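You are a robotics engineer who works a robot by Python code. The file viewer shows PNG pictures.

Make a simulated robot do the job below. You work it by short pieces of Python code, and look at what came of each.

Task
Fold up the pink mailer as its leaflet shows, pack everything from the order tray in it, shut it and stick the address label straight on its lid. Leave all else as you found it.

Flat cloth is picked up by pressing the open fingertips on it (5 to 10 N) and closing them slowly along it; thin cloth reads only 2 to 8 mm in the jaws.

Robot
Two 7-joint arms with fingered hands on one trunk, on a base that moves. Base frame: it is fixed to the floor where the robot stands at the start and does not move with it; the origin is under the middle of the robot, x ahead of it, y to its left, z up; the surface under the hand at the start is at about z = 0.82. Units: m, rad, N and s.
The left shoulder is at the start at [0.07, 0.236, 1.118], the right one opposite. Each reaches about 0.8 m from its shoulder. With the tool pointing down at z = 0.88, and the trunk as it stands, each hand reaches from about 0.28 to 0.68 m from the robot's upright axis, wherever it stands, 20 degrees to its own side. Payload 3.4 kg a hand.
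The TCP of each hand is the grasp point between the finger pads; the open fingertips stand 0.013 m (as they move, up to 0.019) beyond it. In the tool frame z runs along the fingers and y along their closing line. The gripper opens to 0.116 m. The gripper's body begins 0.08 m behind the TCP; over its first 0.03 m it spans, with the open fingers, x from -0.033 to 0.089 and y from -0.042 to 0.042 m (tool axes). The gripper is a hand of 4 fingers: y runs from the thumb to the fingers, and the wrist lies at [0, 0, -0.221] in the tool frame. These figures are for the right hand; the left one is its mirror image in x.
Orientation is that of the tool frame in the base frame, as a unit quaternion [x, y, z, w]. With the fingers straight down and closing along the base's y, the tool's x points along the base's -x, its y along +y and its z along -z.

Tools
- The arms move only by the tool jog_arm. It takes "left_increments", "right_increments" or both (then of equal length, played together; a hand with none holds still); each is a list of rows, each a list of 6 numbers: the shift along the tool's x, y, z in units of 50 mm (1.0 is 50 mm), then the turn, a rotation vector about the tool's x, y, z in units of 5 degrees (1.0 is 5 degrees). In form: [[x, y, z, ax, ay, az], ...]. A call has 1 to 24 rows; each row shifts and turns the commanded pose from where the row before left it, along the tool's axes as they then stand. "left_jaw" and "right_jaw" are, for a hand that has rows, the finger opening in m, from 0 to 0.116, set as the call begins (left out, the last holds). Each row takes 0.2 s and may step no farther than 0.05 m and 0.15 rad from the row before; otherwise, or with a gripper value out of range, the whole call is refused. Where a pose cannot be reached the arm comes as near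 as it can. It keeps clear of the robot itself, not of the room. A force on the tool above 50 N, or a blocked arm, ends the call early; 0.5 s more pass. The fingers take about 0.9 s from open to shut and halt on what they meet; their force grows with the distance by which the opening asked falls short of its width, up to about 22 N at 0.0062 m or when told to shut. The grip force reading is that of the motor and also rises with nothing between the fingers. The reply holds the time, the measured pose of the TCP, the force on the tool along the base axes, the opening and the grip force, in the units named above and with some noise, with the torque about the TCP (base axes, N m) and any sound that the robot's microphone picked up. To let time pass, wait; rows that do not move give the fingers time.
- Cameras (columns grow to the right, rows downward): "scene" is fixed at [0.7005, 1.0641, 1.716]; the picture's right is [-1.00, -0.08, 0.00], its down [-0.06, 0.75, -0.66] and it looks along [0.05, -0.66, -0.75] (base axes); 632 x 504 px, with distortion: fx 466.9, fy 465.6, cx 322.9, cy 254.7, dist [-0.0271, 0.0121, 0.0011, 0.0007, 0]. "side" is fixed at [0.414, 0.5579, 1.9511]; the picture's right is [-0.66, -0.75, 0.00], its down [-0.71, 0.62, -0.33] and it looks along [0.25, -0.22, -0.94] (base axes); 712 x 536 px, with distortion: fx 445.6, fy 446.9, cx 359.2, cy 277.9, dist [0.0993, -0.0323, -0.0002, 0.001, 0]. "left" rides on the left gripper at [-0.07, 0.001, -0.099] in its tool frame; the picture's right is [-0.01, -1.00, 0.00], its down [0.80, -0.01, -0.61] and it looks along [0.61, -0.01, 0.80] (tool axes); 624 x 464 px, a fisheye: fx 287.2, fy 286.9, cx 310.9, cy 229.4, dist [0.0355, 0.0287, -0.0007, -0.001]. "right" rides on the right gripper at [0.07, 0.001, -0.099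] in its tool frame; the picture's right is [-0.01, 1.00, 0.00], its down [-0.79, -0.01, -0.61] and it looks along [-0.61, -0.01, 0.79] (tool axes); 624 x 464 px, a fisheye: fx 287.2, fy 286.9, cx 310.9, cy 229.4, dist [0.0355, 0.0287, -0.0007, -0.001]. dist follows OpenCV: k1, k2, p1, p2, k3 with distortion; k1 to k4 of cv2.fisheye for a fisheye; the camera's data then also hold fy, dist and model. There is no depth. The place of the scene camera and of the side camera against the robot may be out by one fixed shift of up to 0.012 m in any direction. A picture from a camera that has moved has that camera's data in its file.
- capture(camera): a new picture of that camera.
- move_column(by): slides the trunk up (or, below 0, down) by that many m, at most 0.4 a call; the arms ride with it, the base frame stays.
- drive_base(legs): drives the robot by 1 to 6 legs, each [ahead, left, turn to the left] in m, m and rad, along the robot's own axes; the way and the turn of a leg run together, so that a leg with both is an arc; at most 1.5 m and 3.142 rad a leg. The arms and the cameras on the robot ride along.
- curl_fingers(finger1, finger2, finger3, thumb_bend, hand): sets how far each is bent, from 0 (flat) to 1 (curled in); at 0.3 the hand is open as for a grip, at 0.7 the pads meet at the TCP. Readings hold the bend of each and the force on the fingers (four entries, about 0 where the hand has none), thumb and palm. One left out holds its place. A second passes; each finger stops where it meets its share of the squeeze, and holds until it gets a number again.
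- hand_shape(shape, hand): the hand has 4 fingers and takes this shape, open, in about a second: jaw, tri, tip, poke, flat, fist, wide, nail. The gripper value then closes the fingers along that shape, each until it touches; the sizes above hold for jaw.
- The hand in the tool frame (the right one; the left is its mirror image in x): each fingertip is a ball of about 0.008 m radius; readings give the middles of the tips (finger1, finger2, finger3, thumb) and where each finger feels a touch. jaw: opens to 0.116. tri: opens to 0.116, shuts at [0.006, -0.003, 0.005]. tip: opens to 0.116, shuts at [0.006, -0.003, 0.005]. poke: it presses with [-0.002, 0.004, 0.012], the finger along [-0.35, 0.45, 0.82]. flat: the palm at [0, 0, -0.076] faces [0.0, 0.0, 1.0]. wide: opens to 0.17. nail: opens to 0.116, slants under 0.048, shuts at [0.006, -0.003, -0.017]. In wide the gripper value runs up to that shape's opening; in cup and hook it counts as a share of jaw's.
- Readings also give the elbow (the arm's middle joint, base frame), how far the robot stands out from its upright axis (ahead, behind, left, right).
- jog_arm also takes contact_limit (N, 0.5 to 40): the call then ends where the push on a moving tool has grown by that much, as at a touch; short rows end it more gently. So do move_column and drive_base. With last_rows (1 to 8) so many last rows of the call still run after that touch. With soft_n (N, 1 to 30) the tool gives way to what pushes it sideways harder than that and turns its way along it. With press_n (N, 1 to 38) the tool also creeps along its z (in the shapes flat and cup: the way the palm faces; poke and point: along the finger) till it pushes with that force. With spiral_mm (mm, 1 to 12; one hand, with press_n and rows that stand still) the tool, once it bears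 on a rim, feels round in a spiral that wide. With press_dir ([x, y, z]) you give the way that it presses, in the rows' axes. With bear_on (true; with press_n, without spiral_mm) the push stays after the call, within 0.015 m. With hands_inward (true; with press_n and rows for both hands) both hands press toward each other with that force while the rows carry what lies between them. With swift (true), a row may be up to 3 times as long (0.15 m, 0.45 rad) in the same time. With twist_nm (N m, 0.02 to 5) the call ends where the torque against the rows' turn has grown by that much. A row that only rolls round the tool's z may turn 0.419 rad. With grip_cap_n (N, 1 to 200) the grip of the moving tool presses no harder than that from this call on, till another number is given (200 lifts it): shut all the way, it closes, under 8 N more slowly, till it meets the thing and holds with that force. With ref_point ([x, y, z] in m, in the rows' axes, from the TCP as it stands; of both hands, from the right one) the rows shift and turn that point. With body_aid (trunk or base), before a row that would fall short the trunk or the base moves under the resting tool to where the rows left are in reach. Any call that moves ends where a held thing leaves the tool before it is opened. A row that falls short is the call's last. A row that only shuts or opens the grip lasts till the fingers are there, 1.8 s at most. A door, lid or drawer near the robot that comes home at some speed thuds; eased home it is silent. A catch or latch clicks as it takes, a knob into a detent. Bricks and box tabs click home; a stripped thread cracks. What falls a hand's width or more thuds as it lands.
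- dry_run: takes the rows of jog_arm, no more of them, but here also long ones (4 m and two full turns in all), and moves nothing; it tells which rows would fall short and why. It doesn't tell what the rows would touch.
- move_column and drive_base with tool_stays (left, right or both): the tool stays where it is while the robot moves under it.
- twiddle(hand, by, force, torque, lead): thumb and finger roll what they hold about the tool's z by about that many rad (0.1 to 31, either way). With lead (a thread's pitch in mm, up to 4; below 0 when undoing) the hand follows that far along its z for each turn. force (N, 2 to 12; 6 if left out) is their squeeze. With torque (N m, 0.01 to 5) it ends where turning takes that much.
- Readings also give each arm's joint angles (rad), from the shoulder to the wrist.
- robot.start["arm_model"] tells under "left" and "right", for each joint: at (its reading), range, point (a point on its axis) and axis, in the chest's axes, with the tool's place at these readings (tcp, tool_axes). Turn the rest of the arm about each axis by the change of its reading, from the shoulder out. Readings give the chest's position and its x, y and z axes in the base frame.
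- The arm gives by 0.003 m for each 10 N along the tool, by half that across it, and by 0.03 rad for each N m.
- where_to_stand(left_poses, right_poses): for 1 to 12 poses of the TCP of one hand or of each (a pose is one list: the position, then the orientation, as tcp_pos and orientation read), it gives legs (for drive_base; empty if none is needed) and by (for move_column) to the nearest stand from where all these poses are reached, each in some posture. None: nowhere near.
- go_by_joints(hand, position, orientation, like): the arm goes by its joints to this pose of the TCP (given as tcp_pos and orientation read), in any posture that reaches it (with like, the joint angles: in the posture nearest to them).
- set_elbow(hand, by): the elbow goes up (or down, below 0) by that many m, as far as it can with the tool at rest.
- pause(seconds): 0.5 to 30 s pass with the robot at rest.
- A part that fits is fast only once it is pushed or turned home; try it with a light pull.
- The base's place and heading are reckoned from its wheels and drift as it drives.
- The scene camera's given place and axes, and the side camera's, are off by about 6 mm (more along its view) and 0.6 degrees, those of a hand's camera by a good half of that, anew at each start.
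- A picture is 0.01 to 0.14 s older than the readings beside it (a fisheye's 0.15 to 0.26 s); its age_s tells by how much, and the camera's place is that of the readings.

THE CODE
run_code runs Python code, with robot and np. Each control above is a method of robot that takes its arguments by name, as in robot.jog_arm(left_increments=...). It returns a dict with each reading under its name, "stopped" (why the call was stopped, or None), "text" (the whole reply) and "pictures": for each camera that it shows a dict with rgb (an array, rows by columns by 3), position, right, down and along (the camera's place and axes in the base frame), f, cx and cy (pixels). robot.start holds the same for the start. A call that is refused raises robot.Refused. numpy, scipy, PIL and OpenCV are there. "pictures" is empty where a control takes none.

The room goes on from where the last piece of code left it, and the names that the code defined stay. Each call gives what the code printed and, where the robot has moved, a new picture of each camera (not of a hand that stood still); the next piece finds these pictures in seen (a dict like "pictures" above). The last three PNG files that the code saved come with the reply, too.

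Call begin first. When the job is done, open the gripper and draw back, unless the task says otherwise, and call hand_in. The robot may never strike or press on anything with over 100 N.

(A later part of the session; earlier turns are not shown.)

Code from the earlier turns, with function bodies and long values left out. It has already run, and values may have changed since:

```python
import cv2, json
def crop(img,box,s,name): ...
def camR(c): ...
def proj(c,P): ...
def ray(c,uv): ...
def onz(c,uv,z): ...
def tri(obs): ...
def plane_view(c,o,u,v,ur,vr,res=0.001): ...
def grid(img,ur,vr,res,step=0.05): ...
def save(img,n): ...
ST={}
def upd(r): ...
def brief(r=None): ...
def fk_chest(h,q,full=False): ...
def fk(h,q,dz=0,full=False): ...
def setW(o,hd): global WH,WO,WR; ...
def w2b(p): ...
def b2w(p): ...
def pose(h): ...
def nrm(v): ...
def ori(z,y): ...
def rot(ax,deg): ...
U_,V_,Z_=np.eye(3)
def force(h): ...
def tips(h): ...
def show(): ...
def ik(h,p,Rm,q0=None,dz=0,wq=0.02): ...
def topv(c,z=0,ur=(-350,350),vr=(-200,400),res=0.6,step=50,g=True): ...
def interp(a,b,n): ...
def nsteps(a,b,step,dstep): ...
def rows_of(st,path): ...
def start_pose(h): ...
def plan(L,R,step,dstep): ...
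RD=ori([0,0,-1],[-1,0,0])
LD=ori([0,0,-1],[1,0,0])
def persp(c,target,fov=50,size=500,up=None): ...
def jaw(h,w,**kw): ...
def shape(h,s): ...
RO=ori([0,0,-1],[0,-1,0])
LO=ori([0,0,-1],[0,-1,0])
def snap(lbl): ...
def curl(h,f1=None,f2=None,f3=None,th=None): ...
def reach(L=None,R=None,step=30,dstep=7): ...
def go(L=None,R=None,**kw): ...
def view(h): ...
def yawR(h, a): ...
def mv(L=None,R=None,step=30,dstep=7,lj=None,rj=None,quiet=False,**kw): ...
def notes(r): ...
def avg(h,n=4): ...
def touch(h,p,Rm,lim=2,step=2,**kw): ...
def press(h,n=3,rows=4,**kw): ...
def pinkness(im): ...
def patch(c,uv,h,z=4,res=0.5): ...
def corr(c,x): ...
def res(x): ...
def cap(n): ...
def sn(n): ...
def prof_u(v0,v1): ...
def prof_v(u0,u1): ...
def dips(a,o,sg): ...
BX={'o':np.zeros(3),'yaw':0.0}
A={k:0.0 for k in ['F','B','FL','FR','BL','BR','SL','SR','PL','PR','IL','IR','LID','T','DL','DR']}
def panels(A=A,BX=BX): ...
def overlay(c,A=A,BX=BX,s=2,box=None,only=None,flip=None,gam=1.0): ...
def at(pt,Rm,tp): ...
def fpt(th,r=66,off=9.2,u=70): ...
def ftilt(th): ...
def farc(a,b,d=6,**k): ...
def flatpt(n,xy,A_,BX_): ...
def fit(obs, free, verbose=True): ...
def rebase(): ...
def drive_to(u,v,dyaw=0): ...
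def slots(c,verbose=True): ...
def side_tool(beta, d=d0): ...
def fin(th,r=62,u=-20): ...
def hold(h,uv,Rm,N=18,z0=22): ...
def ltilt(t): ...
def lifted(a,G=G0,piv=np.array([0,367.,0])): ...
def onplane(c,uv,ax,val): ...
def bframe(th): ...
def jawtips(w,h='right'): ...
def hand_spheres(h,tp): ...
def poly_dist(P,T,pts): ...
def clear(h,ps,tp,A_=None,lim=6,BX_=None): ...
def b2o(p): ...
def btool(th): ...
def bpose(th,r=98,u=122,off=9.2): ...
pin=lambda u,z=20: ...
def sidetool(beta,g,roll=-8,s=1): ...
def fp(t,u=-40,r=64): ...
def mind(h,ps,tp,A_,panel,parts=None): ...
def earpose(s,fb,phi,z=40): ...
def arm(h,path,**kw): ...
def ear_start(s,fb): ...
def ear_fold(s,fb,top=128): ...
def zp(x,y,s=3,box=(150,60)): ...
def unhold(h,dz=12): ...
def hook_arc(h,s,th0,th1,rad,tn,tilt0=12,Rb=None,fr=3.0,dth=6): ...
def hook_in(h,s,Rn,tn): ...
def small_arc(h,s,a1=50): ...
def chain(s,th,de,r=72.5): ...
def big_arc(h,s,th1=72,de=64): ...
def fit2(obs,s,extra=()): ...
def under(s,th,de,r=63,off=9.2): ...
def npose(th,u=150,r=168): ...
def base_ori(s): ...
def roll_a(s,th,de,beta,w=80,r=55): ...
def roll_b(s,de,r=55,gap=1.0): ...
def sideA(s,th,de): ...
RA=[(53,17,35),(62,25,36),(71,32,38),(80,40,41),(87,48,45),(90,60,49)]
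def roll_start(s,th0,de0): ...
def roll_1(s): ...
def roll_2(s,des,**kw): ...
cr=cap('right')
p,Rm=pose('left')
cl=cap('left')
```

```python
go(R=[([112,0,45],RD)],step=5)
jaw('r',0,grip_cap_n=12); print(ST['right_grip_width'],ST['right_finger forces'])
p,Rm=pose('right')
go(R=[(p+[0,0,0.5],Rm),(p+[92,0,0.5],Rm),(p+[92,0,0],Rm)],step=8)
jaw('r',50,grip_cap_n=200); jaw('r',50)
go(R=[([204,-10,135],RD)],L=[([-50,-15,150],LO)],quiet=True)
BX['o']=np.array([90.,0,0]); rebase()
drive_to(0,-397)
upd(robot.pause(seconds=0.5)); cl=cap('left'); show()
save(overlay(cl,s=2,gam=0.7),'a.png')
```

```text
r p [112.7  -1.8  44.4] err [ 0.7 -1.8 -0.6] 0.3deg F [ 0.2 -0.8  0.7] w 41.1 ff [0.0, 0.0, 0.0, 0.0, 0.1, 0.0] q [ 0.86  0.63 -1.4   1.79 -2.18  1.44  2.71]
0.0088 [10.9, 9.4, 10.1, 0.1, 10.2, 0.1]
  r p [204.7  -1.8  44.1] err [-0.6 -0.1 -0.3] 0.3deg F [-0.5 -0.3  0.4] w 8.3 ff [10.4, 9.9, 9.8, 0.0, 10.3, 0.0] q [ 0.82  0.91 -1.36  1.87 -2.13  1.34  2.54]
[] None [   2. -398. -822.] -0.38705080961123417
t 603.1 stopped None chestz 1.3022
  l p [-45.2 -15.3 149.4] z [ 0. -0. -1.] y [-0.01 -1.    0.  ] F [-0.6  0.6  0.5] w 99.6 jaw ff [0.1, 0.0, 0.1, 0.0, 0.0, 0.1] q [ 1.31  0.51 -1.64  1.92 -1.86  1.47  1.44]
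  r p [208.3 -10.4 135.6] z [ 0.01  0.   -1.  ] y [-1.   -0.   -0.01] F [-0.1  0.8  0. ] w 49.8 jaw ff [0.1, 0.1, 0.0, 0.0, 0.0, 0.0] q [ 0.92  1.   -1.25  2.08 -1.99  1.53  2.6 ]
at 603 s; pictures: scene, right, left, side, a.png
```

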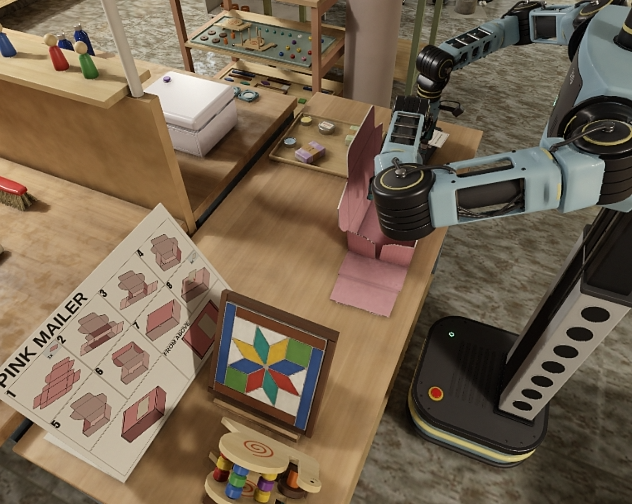

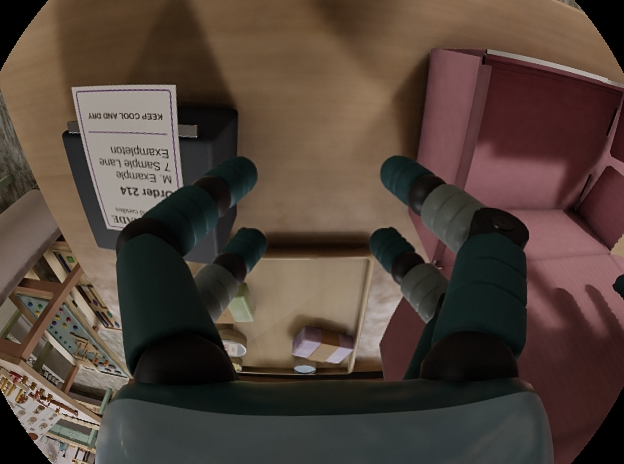

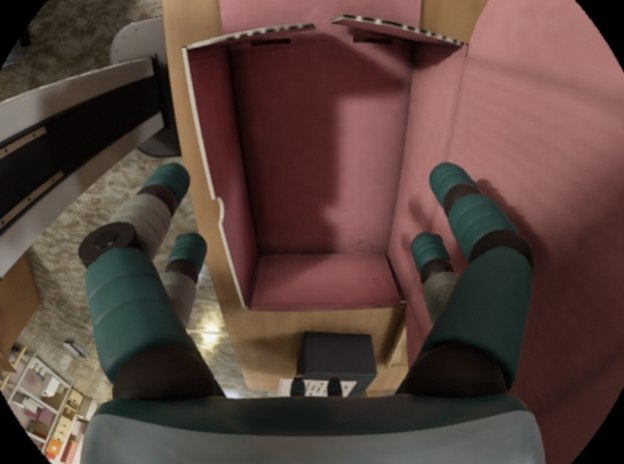

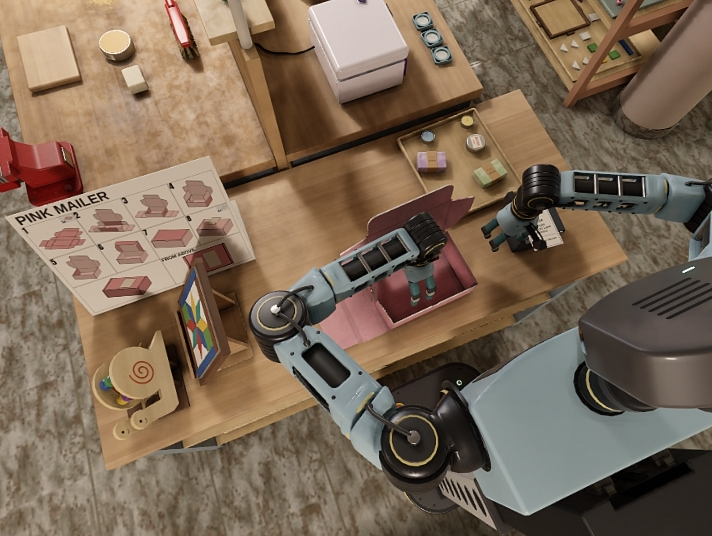

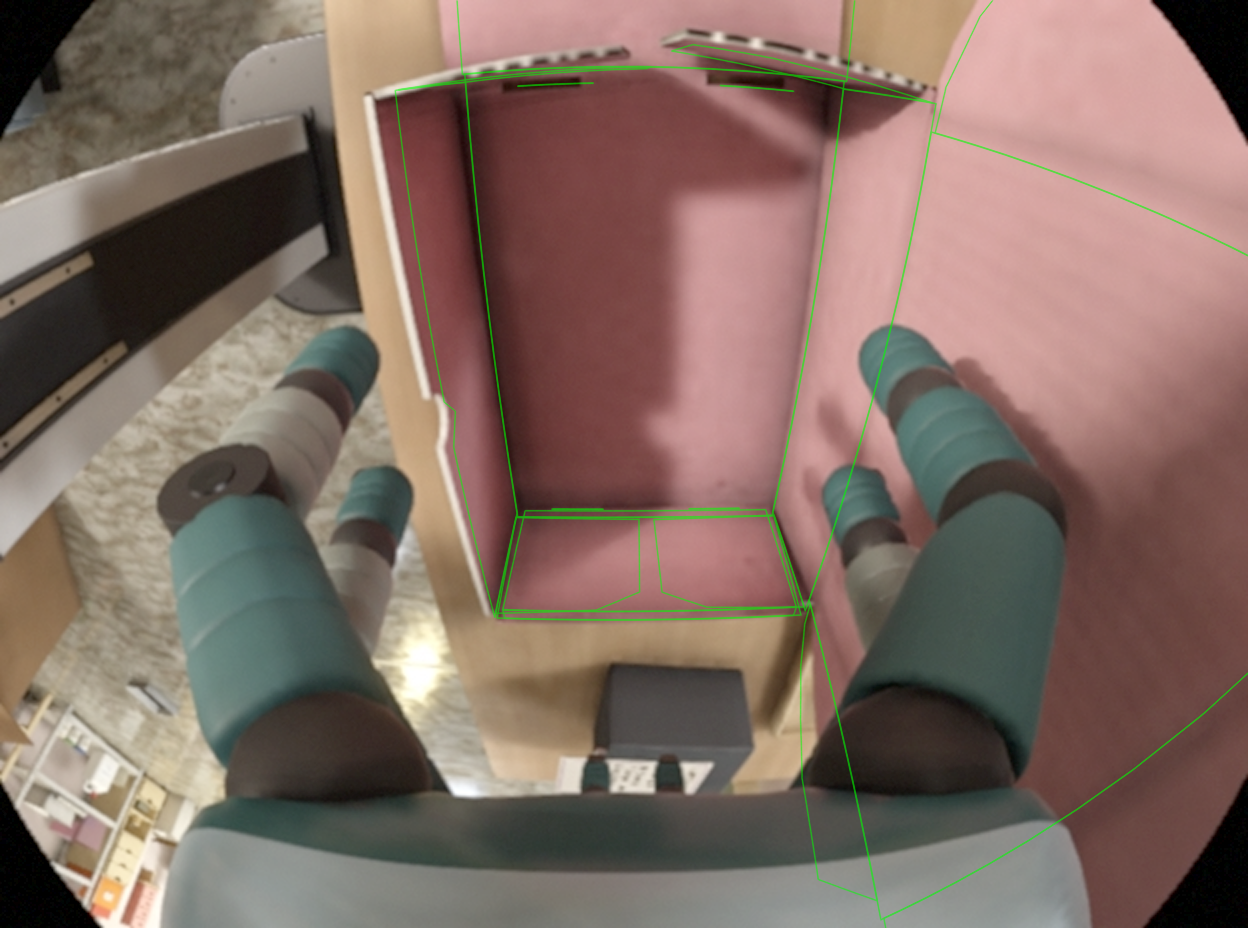

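```python
fit([(cl,'base',(-111.5,-40),(271,42)),(cl,'base',(-111.5,40),(372.5,40)),(cl,'F',(-114.7,-152.5),(185,48.5)),(cl,'F',(114.7,-152.5),(245.5,307)),(cl,'B',(-114.7,150.4),(467,45)),
     (cl,'base',(110.3,-74.9),(258,254)),(cl,'base',(110.3,74.9),(386,254)),(cl,'BL',(-186.5,133),(345,18)),(cl,'FL',(-186.5,-134),(313,25))],['u','v','yaw','F','B','BL','FL'])
rebase()
go(L=[([-180,-10,130],yawR('left',45)),([-255,0,100],LD)],R=[([150,-10,135],yawR('right',45)),([45,-8,125],RO)],rj=0,quiet=True); jaw('r',0)
hold('r',(42,-8),RO,N=18)
shape('l','nail'); jaw('l',44); jaw('l',44)
curl('l',f1=0.15,f2=0.15); upd(robot.pause(seconds=1.5))
tp=np.array(ST['left_fingertips'])*1000; print(tp.round(1))
Rn=rot(V_,-12)@LD; tn=(tp[2]+tp[3])/2
pn=at([-284,0,16],Rn,tn); print(clear('l',pn,tp,lim=25))
go(L=[at([-286,0,50],Rn,tn),at([-286,0,20],Rn,tn)],step=10)
upd(robot.pause(seconds=0.5)); cl=cap('left'); save(overlay(cl,s=1.8,gam=0.9),'a.png')
```

```text
{'u': -1.1, 'v': -2.5, 'yaw': 1.3, 'F': 87.3, 'B': 84.4, 'BL': 81.7, 'FL': 85.0} res [0.2 0.6 0.7 1.5 1.3 0.7 3.1 0.5 0.2]
  press>> [] [ 43.  -10.7  13.7] [ 0.7 -1.4 17.7] [0.0, 0.0, 0.0, 0.0, 0.0, 0.0]
[[-19.3  50.6   2.8]
 [ 19.9  49.3   3.1]
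 [ 19.3 -27.6 -13.3]
 [-18.4 -28.4 -15.5]]
{'f1tip-SL': 9, 'f1dist-SL': 19, 'f2tip-SL': 9, 'f2dist-SL': 19, 'f1tip-PL': 6, 'f1dist-PL': 17, 'f2tip-PL': 6, 'f2dist-PL': 17, 'f1tip-IL': 5, 'f1dist-IL': 17, 'f2tip-IL': 5, 'f2dist-IL': 16, 'f3tip-IL': 9, 'f3dist-IL': 20, 'thtip-IL': 11, 'thdist-IL': 22, 'f1tip-table': 8, 'f1dist-table': 19, 'f2tip-table': 7, 'f2dist-table': 19, 'f3tip-table': 7, 'f3dist-table': 13, 'thtip-table': 9, 'thdist-table': 15}
  l p [-256.4   -0.2   10.3] err [-0.8  0.3 -1.4] 0.4deg F [ 0.3 -0.4  0.4] w 93.0 ff [0.1, 0.0, 0.0, 0.0, 0.1, 0.0] q [ 0.91  1.12 -1.58  1.78 -1.85  0.92  2.3 ]
at 622 s; pictures: scene, right, left, side, a.png
```

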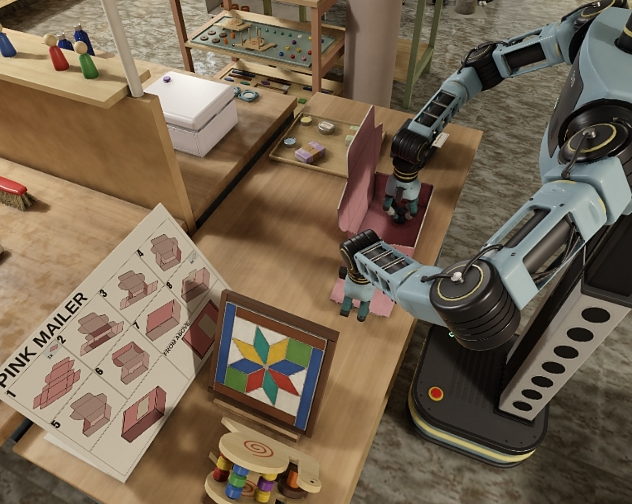

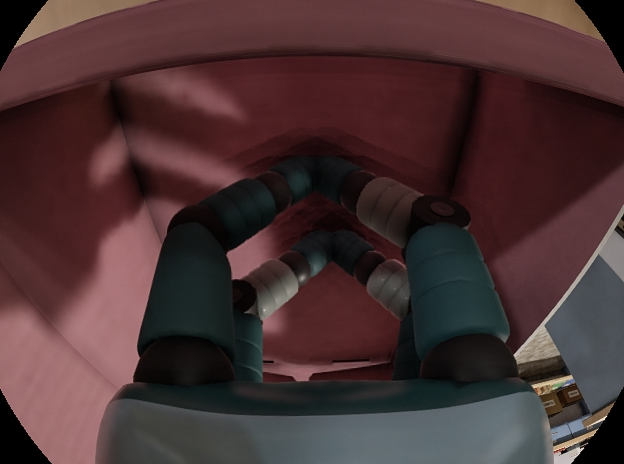

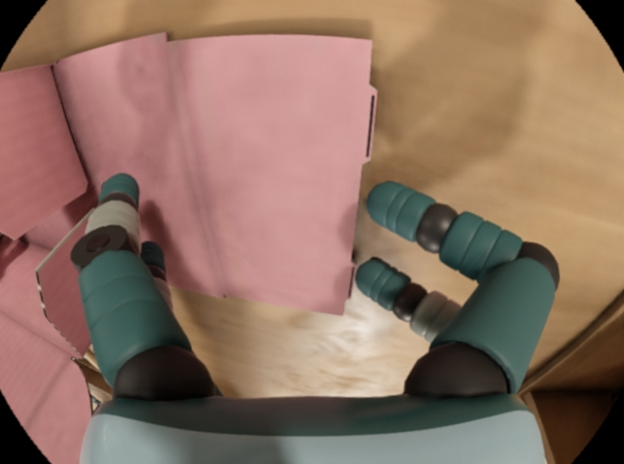

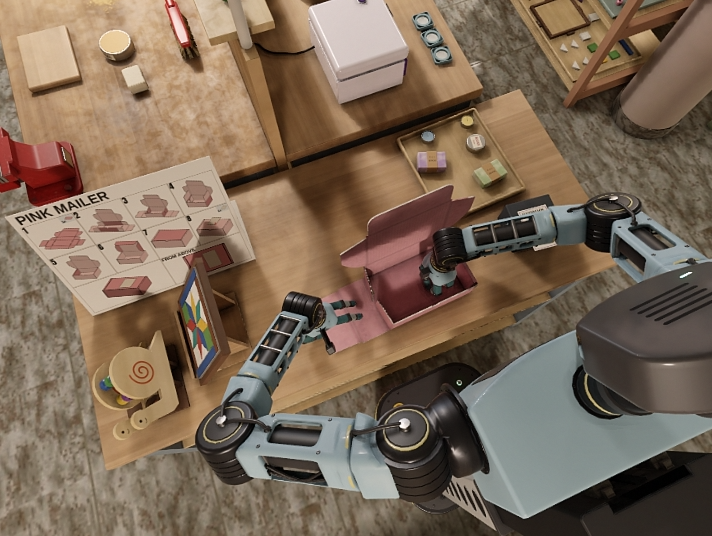

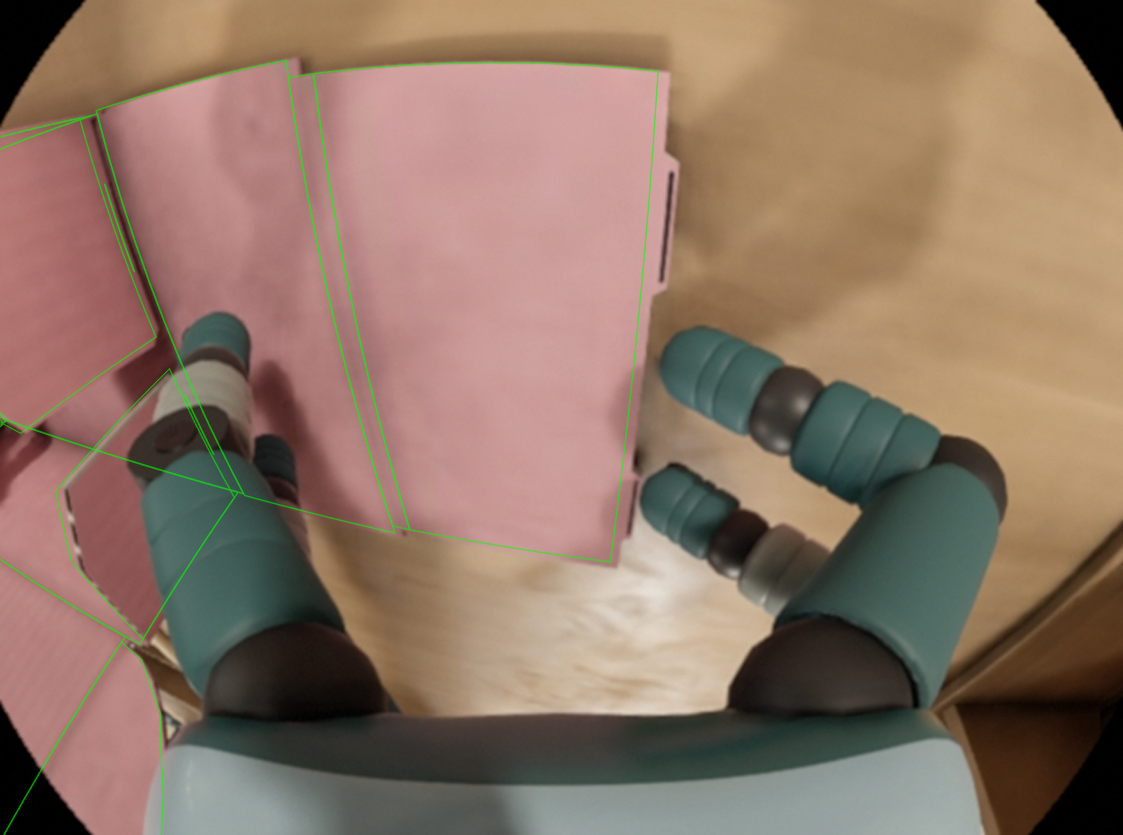

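```python
BX['o']=np.array([-2.,0,0]); rebase()
hook_in('left',-1,Rn,tn); small_arc('left',-1,72)
p,Rm=pose('left'); t0=tips('left')[2:].mean(0)
mv(L=[at([-252,0,72],Rm,tn),at([-272,0,52],Rm,tn),at([-290,0,36],Rm,tn)],step=5)
mv(L=[at([-295,0,42],Rm,tn)],step=5); jaw('l',44); jaw('l',44)
upd(robot.pause(seconds=0.5)); cl=cap('left'); A.update(sideA(-1,0,18)); save(overlay(cl,s=1.8,gam=0.9),'a.png')
```

```text
press>> [] [-250.8   -0.8   -1. ] [-0.2  0.4  1.9] [0.0, 0.1, 0.8, 0.0, 1.7, 0.1]
[-279.4   -0.6    6.3] [-1.4 -0.4  4.3] [0.0, 0.0, 1.2, 0.1, 2.5, 0.0]
[-277.6   -0.5    7.2] [-2.1 -0.2  4.4] [0.0, 0.0, 2.0, 0.0, 2.8, 0.0]
[-277.    -0.7    6.1] [-3.1 -0.1  4.5] [0.0, 0.1, 2.7, 0.0, 2.9, 0.0]
[-276.8   -0.8    6. ] [-5.3  0.1  6.9] [0.1, 0.1, 3.6, 0.1, 4.6, 0.1]
  l p [-192.5   -0.4   70.3] err [ 1.  -0.   0.6] 0.1deg F [-4.4 -1.4  8.5] w 92.1 ff [0.0, 0.0, 3.7, 0.0, 5.6, 0.1] q [ 0.98  1.06 -1.5   1.96 -1.89  1.1   2.51]
[-222.2   -0.2   79.9]
  >> stopped in row 7 (left hand): the held thing left the tool; the commanded pose is now the measured one
STOP stopped in row 7 (left hand): the held thing left the tool; the commanded pose is now the measured one
  l p [-211.8   -1.2   63.4] err [47.9 -0.8 35.8] 0.4deg F [ 0.3 -0.2  0.4] w 92.7 ff [0.1, 0.1, 0.1, 0.0, 0.0, 0.1] q [ 0.95  1.12 -1.5   1.94 -1.87  1.06  2.44]
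  l p [-265.5   -0.    32.8] err [-0.9  0.3 -0.8] 0.1deg F [-0.2  0.   0. ] w 92.7 ff [0.0, 0.0, 0.0, 0.0, 0.0, 0.0] q [ 0.9   1.18 -1.5   1.83 -1.81  0.98  2.26]
at 643 s; pictures: scene, left, side, a.png
```

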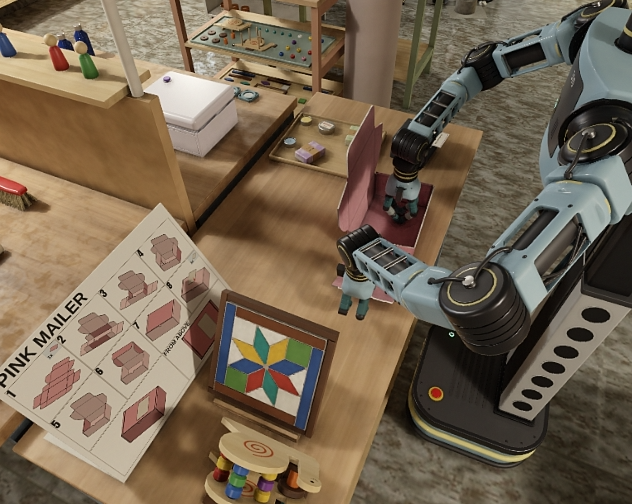

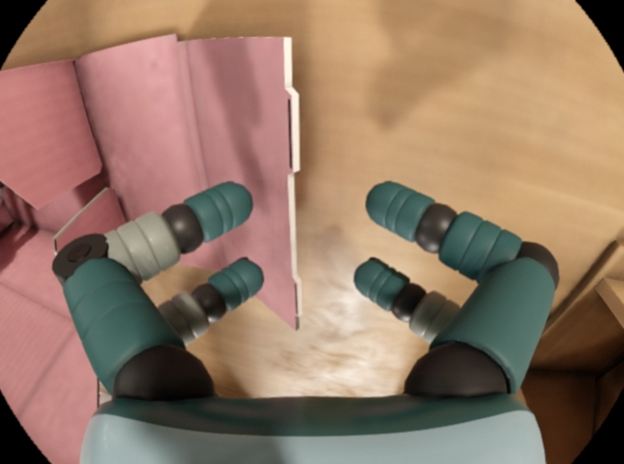

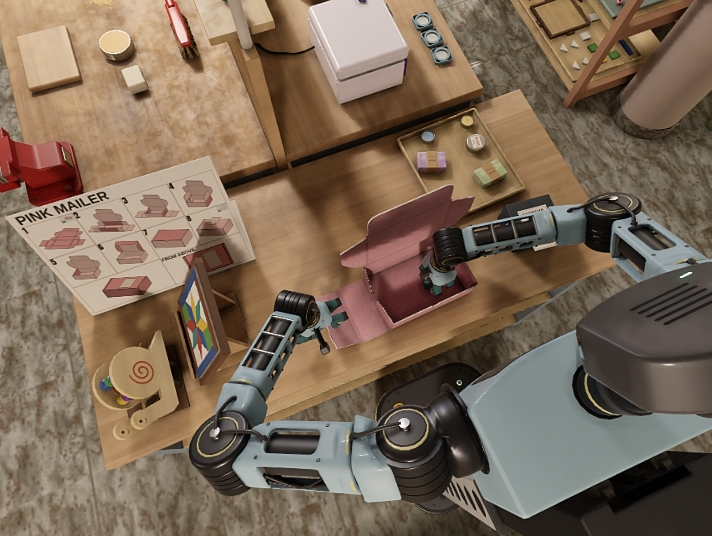

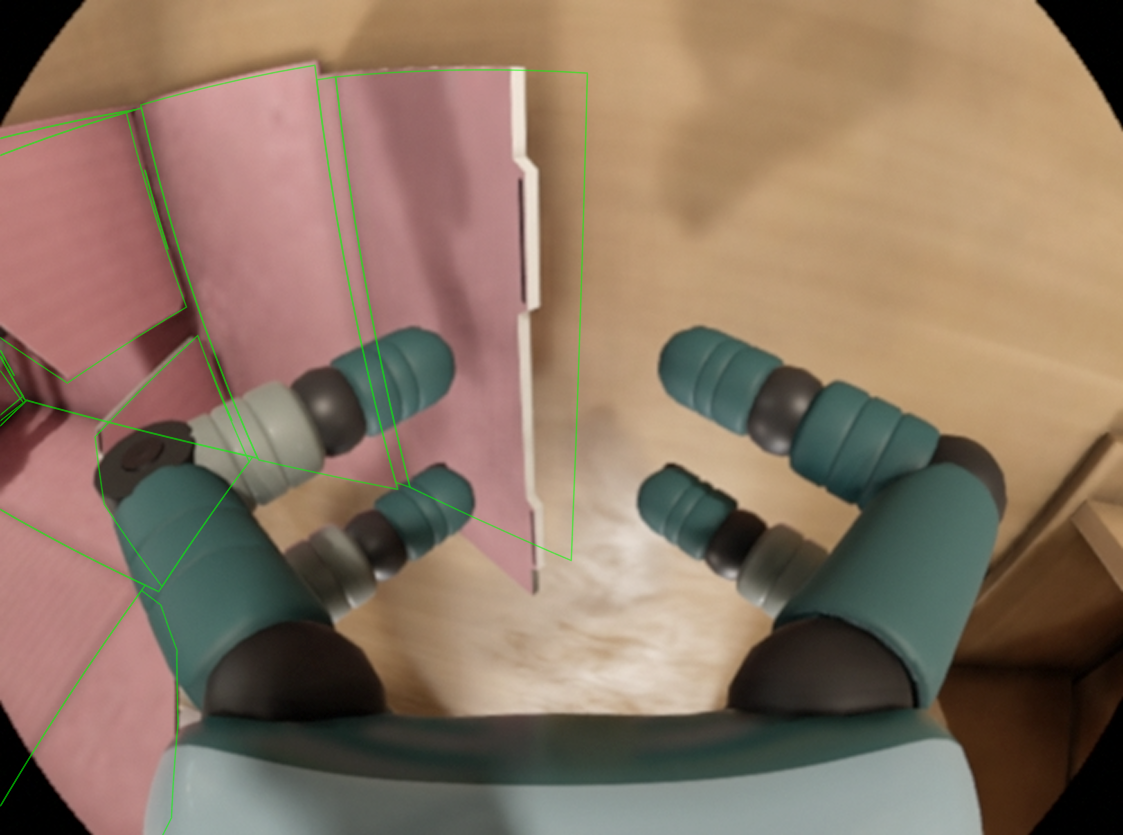

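```python
fit2([(cl,'IL',(-272,-70.5),(287.5,38)),(cl,'IL',(-272,70.5),(297,329)),(cl,'SL',(-192.5,-77),(177,35))],-1)
tpl=np.array([[-19,28,-14],[19,28,-14],[19,-28,-14],[-19,-28,-14.]]); tn=np.array([0,-28,-14.]); Ru=rot(V_,-26)@LD
seq=[(0,30,50),(5,34,50),(12,39,50),(20,44,50),(28,48,50),(36,50,50),(44,52,50),(52,52,50),(60,52,50),(68,52,50),(76,52,50),(83,52,50),(89,52,50)]
for t,d,r_ in seq[::4]: print(clear('l',at(under(-1,t,d,r=r_),Ru,tn),tpl,sideA(-1,t,d)))
go(L=[at([-288,0,32],Ru,tn),at([-275,0,20],Ru,tn),at([-255,0,17],Ru,tn)],step=6)
go(L=[at(under(-1,t,d,r=r_),Ru,tn) for t,d,r_ in seq],step=7)
upd(robot.pause(seconds=0.5)); A.update(sideA(-1,89,52)); a=overlay(cap('left'),s=1.3,gam=0.9)
mv(L=[at(under(-1,t,d,r=50),Ru,tn) for t,d in [(80,48),(70,42),(60,36),(52,30),(48,27)]],step=10)
upd(robot.pause(seconds=0.5)); cl=cap('left'); A.update(sideA(-1,53,30)); b=overlay(cl,s=1.3,gam=0.9)
save(np.hstack([a,b]),'a.png')
```

```text
S -2.1 delta 35.6 [0.4 2.  0.2 0.6 0.7 0.5]
{'f3tip-IL': 0, 'f3dist-IL': 1, 'thtip-IL': 0, 'thdist-IL': 1}
{'f3tip-IL': 0, 'thtip-IL': 0}
{'f3tip-IL': 0, 'thtip-IL': 0}
{'f3tip-IL': 0, 'thtip-IL': 0}
  l p [-222.9   -0.3   17.8] err [ 0.8 -0.3  1.1] 0.2deg F [0.5 0.1 0. ] w 43.9 ff [0.0, 0.1, 0.0, 0.0, 0.0, 0.1] q [ 0.8   1.14 -1.47  1.73 -1.54  0.79  2.  ]
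  l p [-54.1   1.4 119.5] err [-2.1  1.4 -0.7] 0.1deg F [-0.8  0.8  2.4] w 43.1 ff [0.0, 0.0, 1.1, 0.0, 0.1, 0.0] q [ 1.    0.83 -1.45  1.97 -1.84  1.03  2.68]
  l p [-162.1   -2.7  107.4] err [-0.4 -2.7 -0.8] 0.3deg F [ 0.1 -0.9  0.4] w 43.6 ff [0.1, 0.1, 0.0, 0.0, 0.0, 0.0] q [ 0.93  1.15 -1.4   2.   -1.66  0.96  2.35]
at 659 s; pictures: scene, left, side, a.png
```

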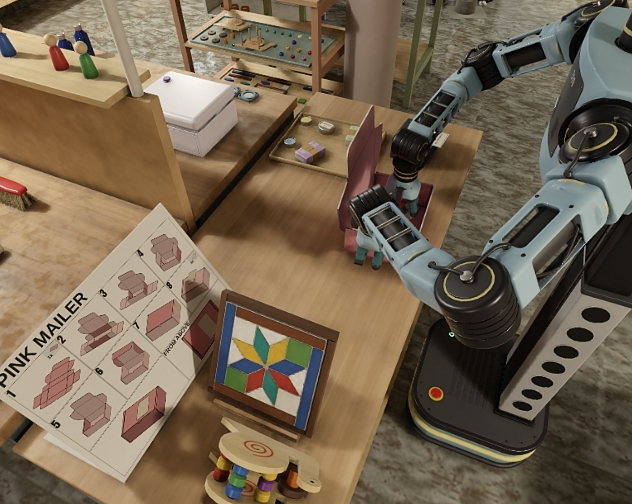

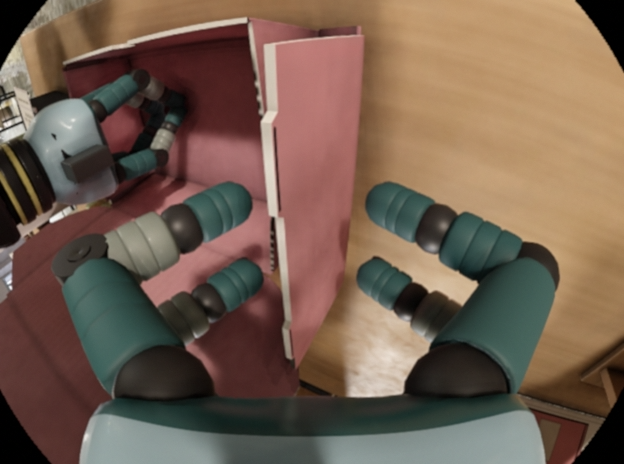

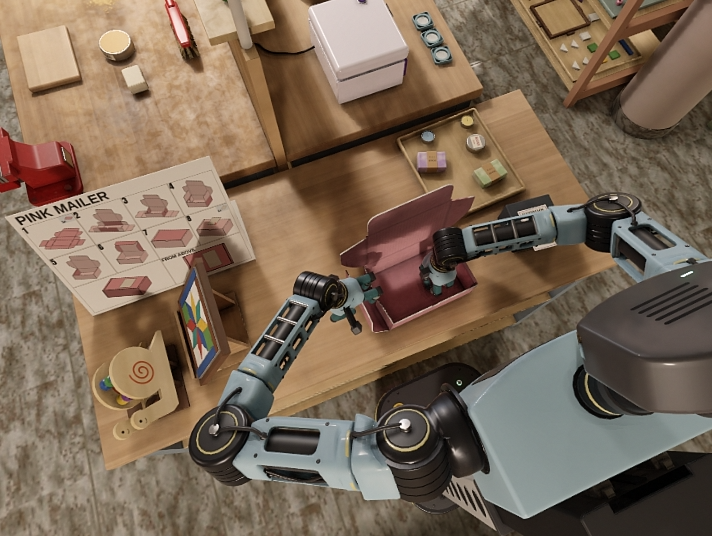

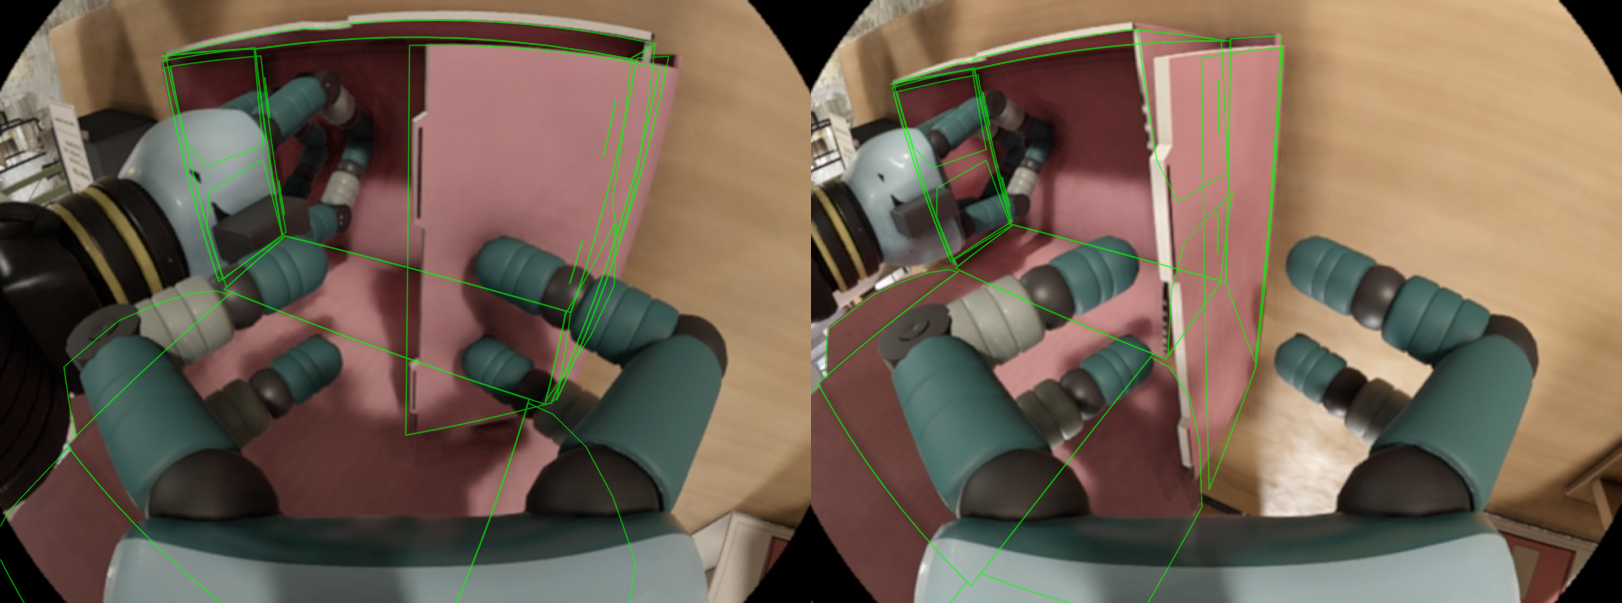

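```python
A.update(sideA(-1,53,40))
p,Rm=pose('left'); go(L=[(p+[6,0,15],Rm),(p+[6,0,70],Rm),([-225,0,185],rot(V_,-30)@LD)],step=12,quiet=True)
shape('l','jaw'); jaw('l',78)
roll_start(-1,53,36)
RA=[(53,40,35),(62,44,36),(71,48,38),(80,52,41),(86,56,45),(90,62,49)]
roll_1(-1); roll_2(-1,[62,75,90])
upd(robot.pause(seconds=0.5)); cl=cap('left'); save(overlay(cl,s=1.6,gam=0.8),'a.png')
```

```text
l p [-231.     1.    90.7] err [-0.1  1.  -0.6] 0.2deg F [-0.3 -0.6 -0.2] w 76.6 ff [0.0, 0.0, 0.0, 0.1, 0.0, 0.1] q [ 0.83  1.3  -1.39  1.83 -1.25  0.85  1.82]
  l p [-104.     0.6   83.7] err [0.8 0.6 0.3] 0.3deg F [-1.6  0.6  0.5] w 76.5 ff [1.1, 0.3, 0.0, 0.0, 0.0, 0.0] q [ 0.76  1.05 -1.39  1.8  -1.18  0.68  1.82]
62 w 75 76.8 err [-0.6 -1.4  0.6] F [ 0.7 -0.2  0.7] [0.7, 0.3, 0.0, 0.1, 0.1, 0.0] hold [ 0.9 -0.6 17.2] []
75 w 73 73.8 err [-0.   0.8  0.3] F [-0.1 -0.7  1. ] [0.1, 1.0, 0.0, 0.0, 0.0, 0.1] hold [ 1.3 -0.8 17.8] []
90 w 70 70.9 err [-0.1 -0.7  0.4] F [-0.8  0.8  1.1] [0.7, 0.6, 0.0, 0.0, 0.1, 0.0] hold [ 1.1 -1.3 17.3] []
at 678 s; pictures: scene, left, side, a.png
```

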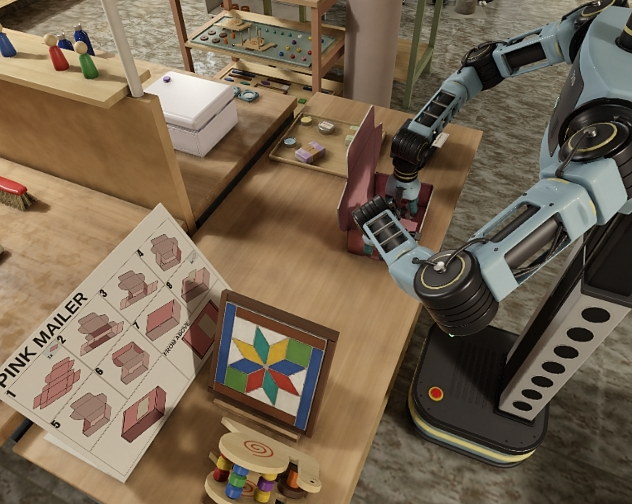

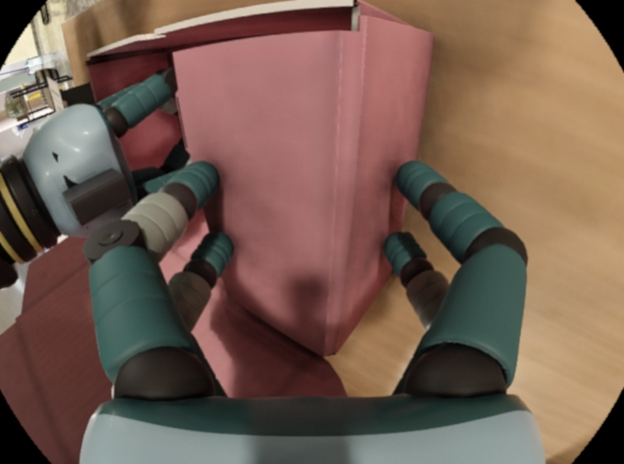

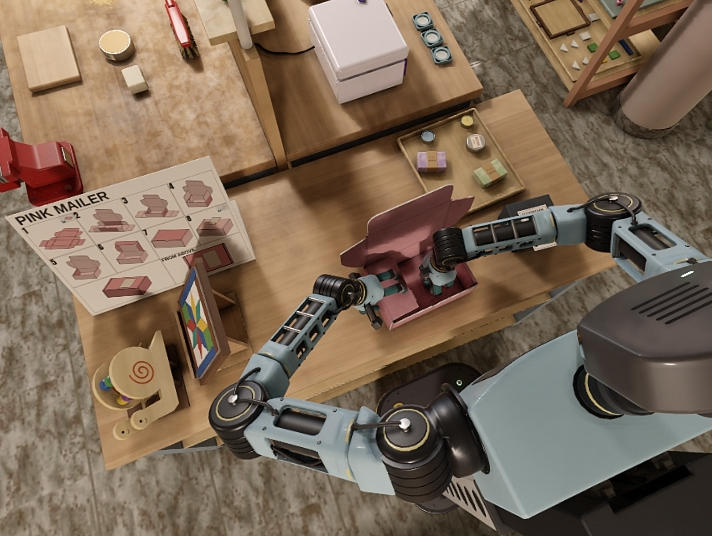

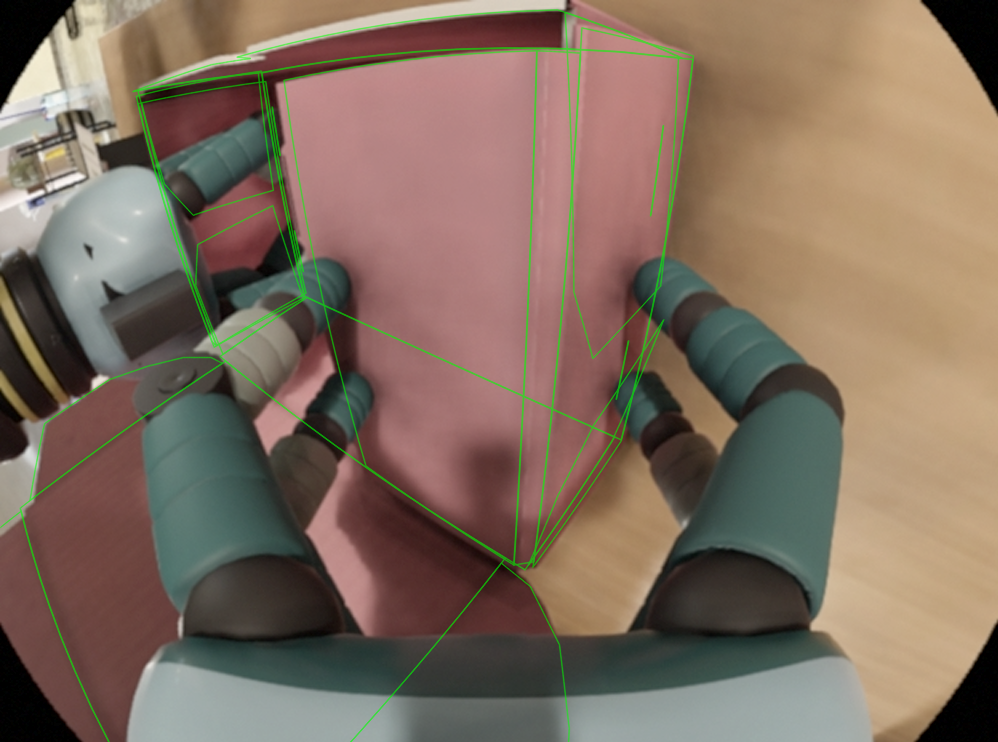

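```python
roll_2(-1,[102,114,126,137,147,156,164])
```

```text
102 w 65 66.6 err [-0.3 -1.  -1.8] F [-1.5  0.2  1.2] [0.5, 0.8, 0.0, 0.0, 0.0, 0.1] hold [ 0.8 -0.8 17.9] []
114 w 60 61.2 err [1.5 0.3 0.4] F [ 0.6 -0.   1.6] [0.5, 0.5, 0.0, 0.0, 0.0, 0.1] hold [ 0.3 -1.2 18. ] []
126 w 53 54.6 err [-0.8 -0.8 -0.1] F [-0.   0.4  1.2] [0.3, 0.8, 0.0, 0.1, 0.0, 0.0] hold [ 1.2 -0.9 17.3] []
137 w 46 46.3 err [-0.2  0.9  1.2] F [-0.2 -0.4  0.6] [0.8, 0.3, 0.0, 0.0, 0.1, 0.1] hold [ 0.2 -1.  18. ] []
147 w 39 33.9 err [ 0.5 -1.5 -0.9] F [-2.6 -0.1  0.5] [0.7, 0.8, 1.5, 0.0, 1.9, 0.0] hold [ 1.5 -1.2 17.8] []
  >> stopped in row 2 (left hand): the held thing left the tool; the commanded pose is now the measured one
STOP stopped in row 2 (left hand): the held thing left the tool; the commanded pose is now the measured one
156 w 32 27.6 err [ 1.4 -0.6  2.7] F [-3.6  0.5  1.5] [0.8, 0.5, 2.8, 0.0, 1.3, 0.1] hold [ 0.9 -0.7 16.9] []
  >> stopped in row 2 (left hand): the held thing left the tool; the commanded pose is now the measured one
STOP stopped in row 2 (left hand): the held thing left the tool; the commanded pose is now the measured one
164 w 25 27.6 err [ 0.5  1.8 -0.5] F [-1.3  0.2  0.8] [0.4, 0.7, 1.3, 0.0, 0.5, 0.1] hold [-1.2 -1.9 17.3] []
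at 695 s; pictures: scene, left, side
```

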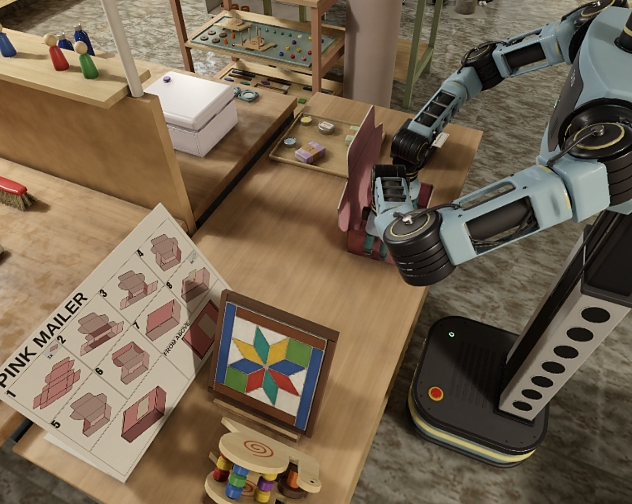

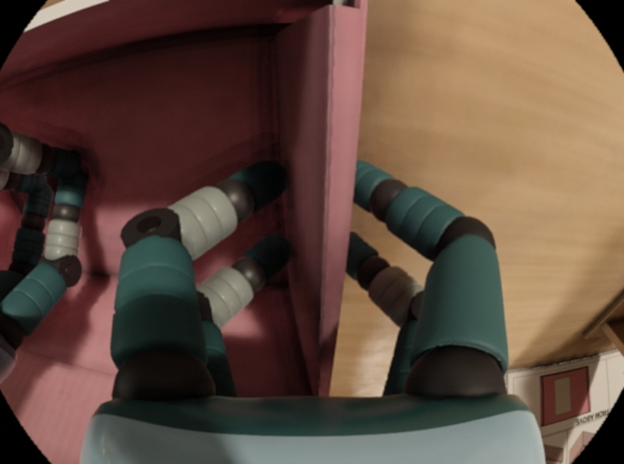

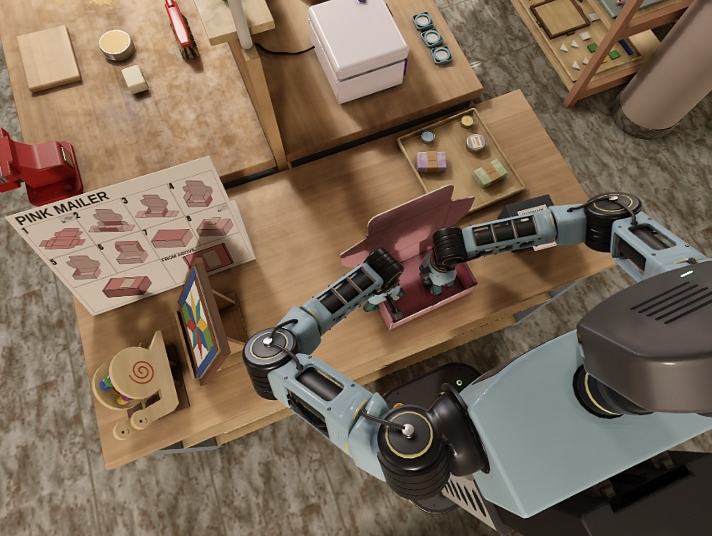

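```python
for de in (169,174,179):
    ps,w,b=roll_b(-1,de); r=mv(L=[ps],step=5,dstep=3,quiet=True); r2=jaw('l',w-2)
    print(de,round(w),ST['left_grip_width'],ST['left_finger forces'],force('left').round(1),notes(r2))
    if 'click' in r2['text']+r['text']: break
```

```text
169 21 0.0199 [9.0, 9.3, 12.2, 0.0, 10.7, 0.0] [-4.3  0.5 -0.1] ['stopped in row 1 (left hand): the held thing left the tool; the commanded pose is now the measured one']
174 16 0.0191 [9.0, 8.9, 13.6, 0.1, 11.7, 0.0] [-7.7  0.9 -0.3] []
179 11 0.0184 [11.9, 10.5, 14.4, 0.1, 11.8, 0.1] [-3.4  1.4  0.1] []
at 700 s; pictures: scene, left, side
```

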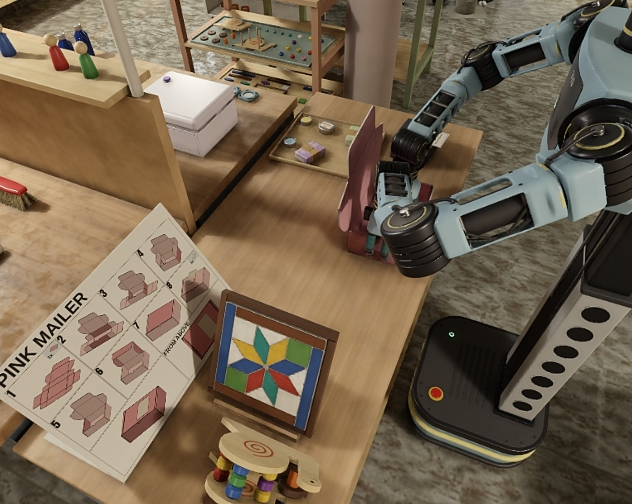

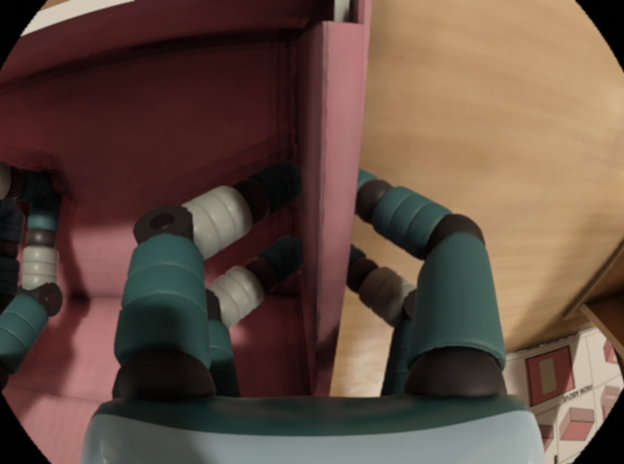

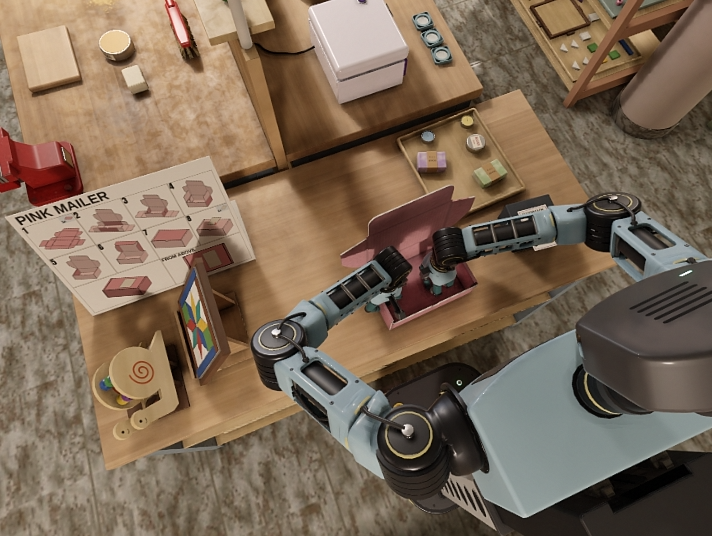

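```python
cl=cap('left'); cr=cap('right'); A.update(sideA(-1,90,180)); A['FL']=A['BL']=90
def bright(c,box,s,g=0.55):
    im=cv2.resize(c['rgb'][box[1]:box[3],box[0]:box[2]],None,fx=s,fy=s,interpolation=cv2.INTER_CUBIC); return (255*(im/255.)**g).astype(np.uint8)
save(np.hstack([bright(cl,(230,0,430,260),3.5),overlay(cl,s=3.5,box=(230,0,430,260),gam=0.55)]),'a.png')
save(bright(cr,(180,230,460,400),4),'b.png'); print(tips('left').round(1))
```

```text
[[-103.1  -20.    25. ]
 [-103.1   18.7   25.8]
 [-122.7   18.7   27.1]
 [-123.1  -19.4   27.2]]
at 700 s; pictures: a.png, b.png
```

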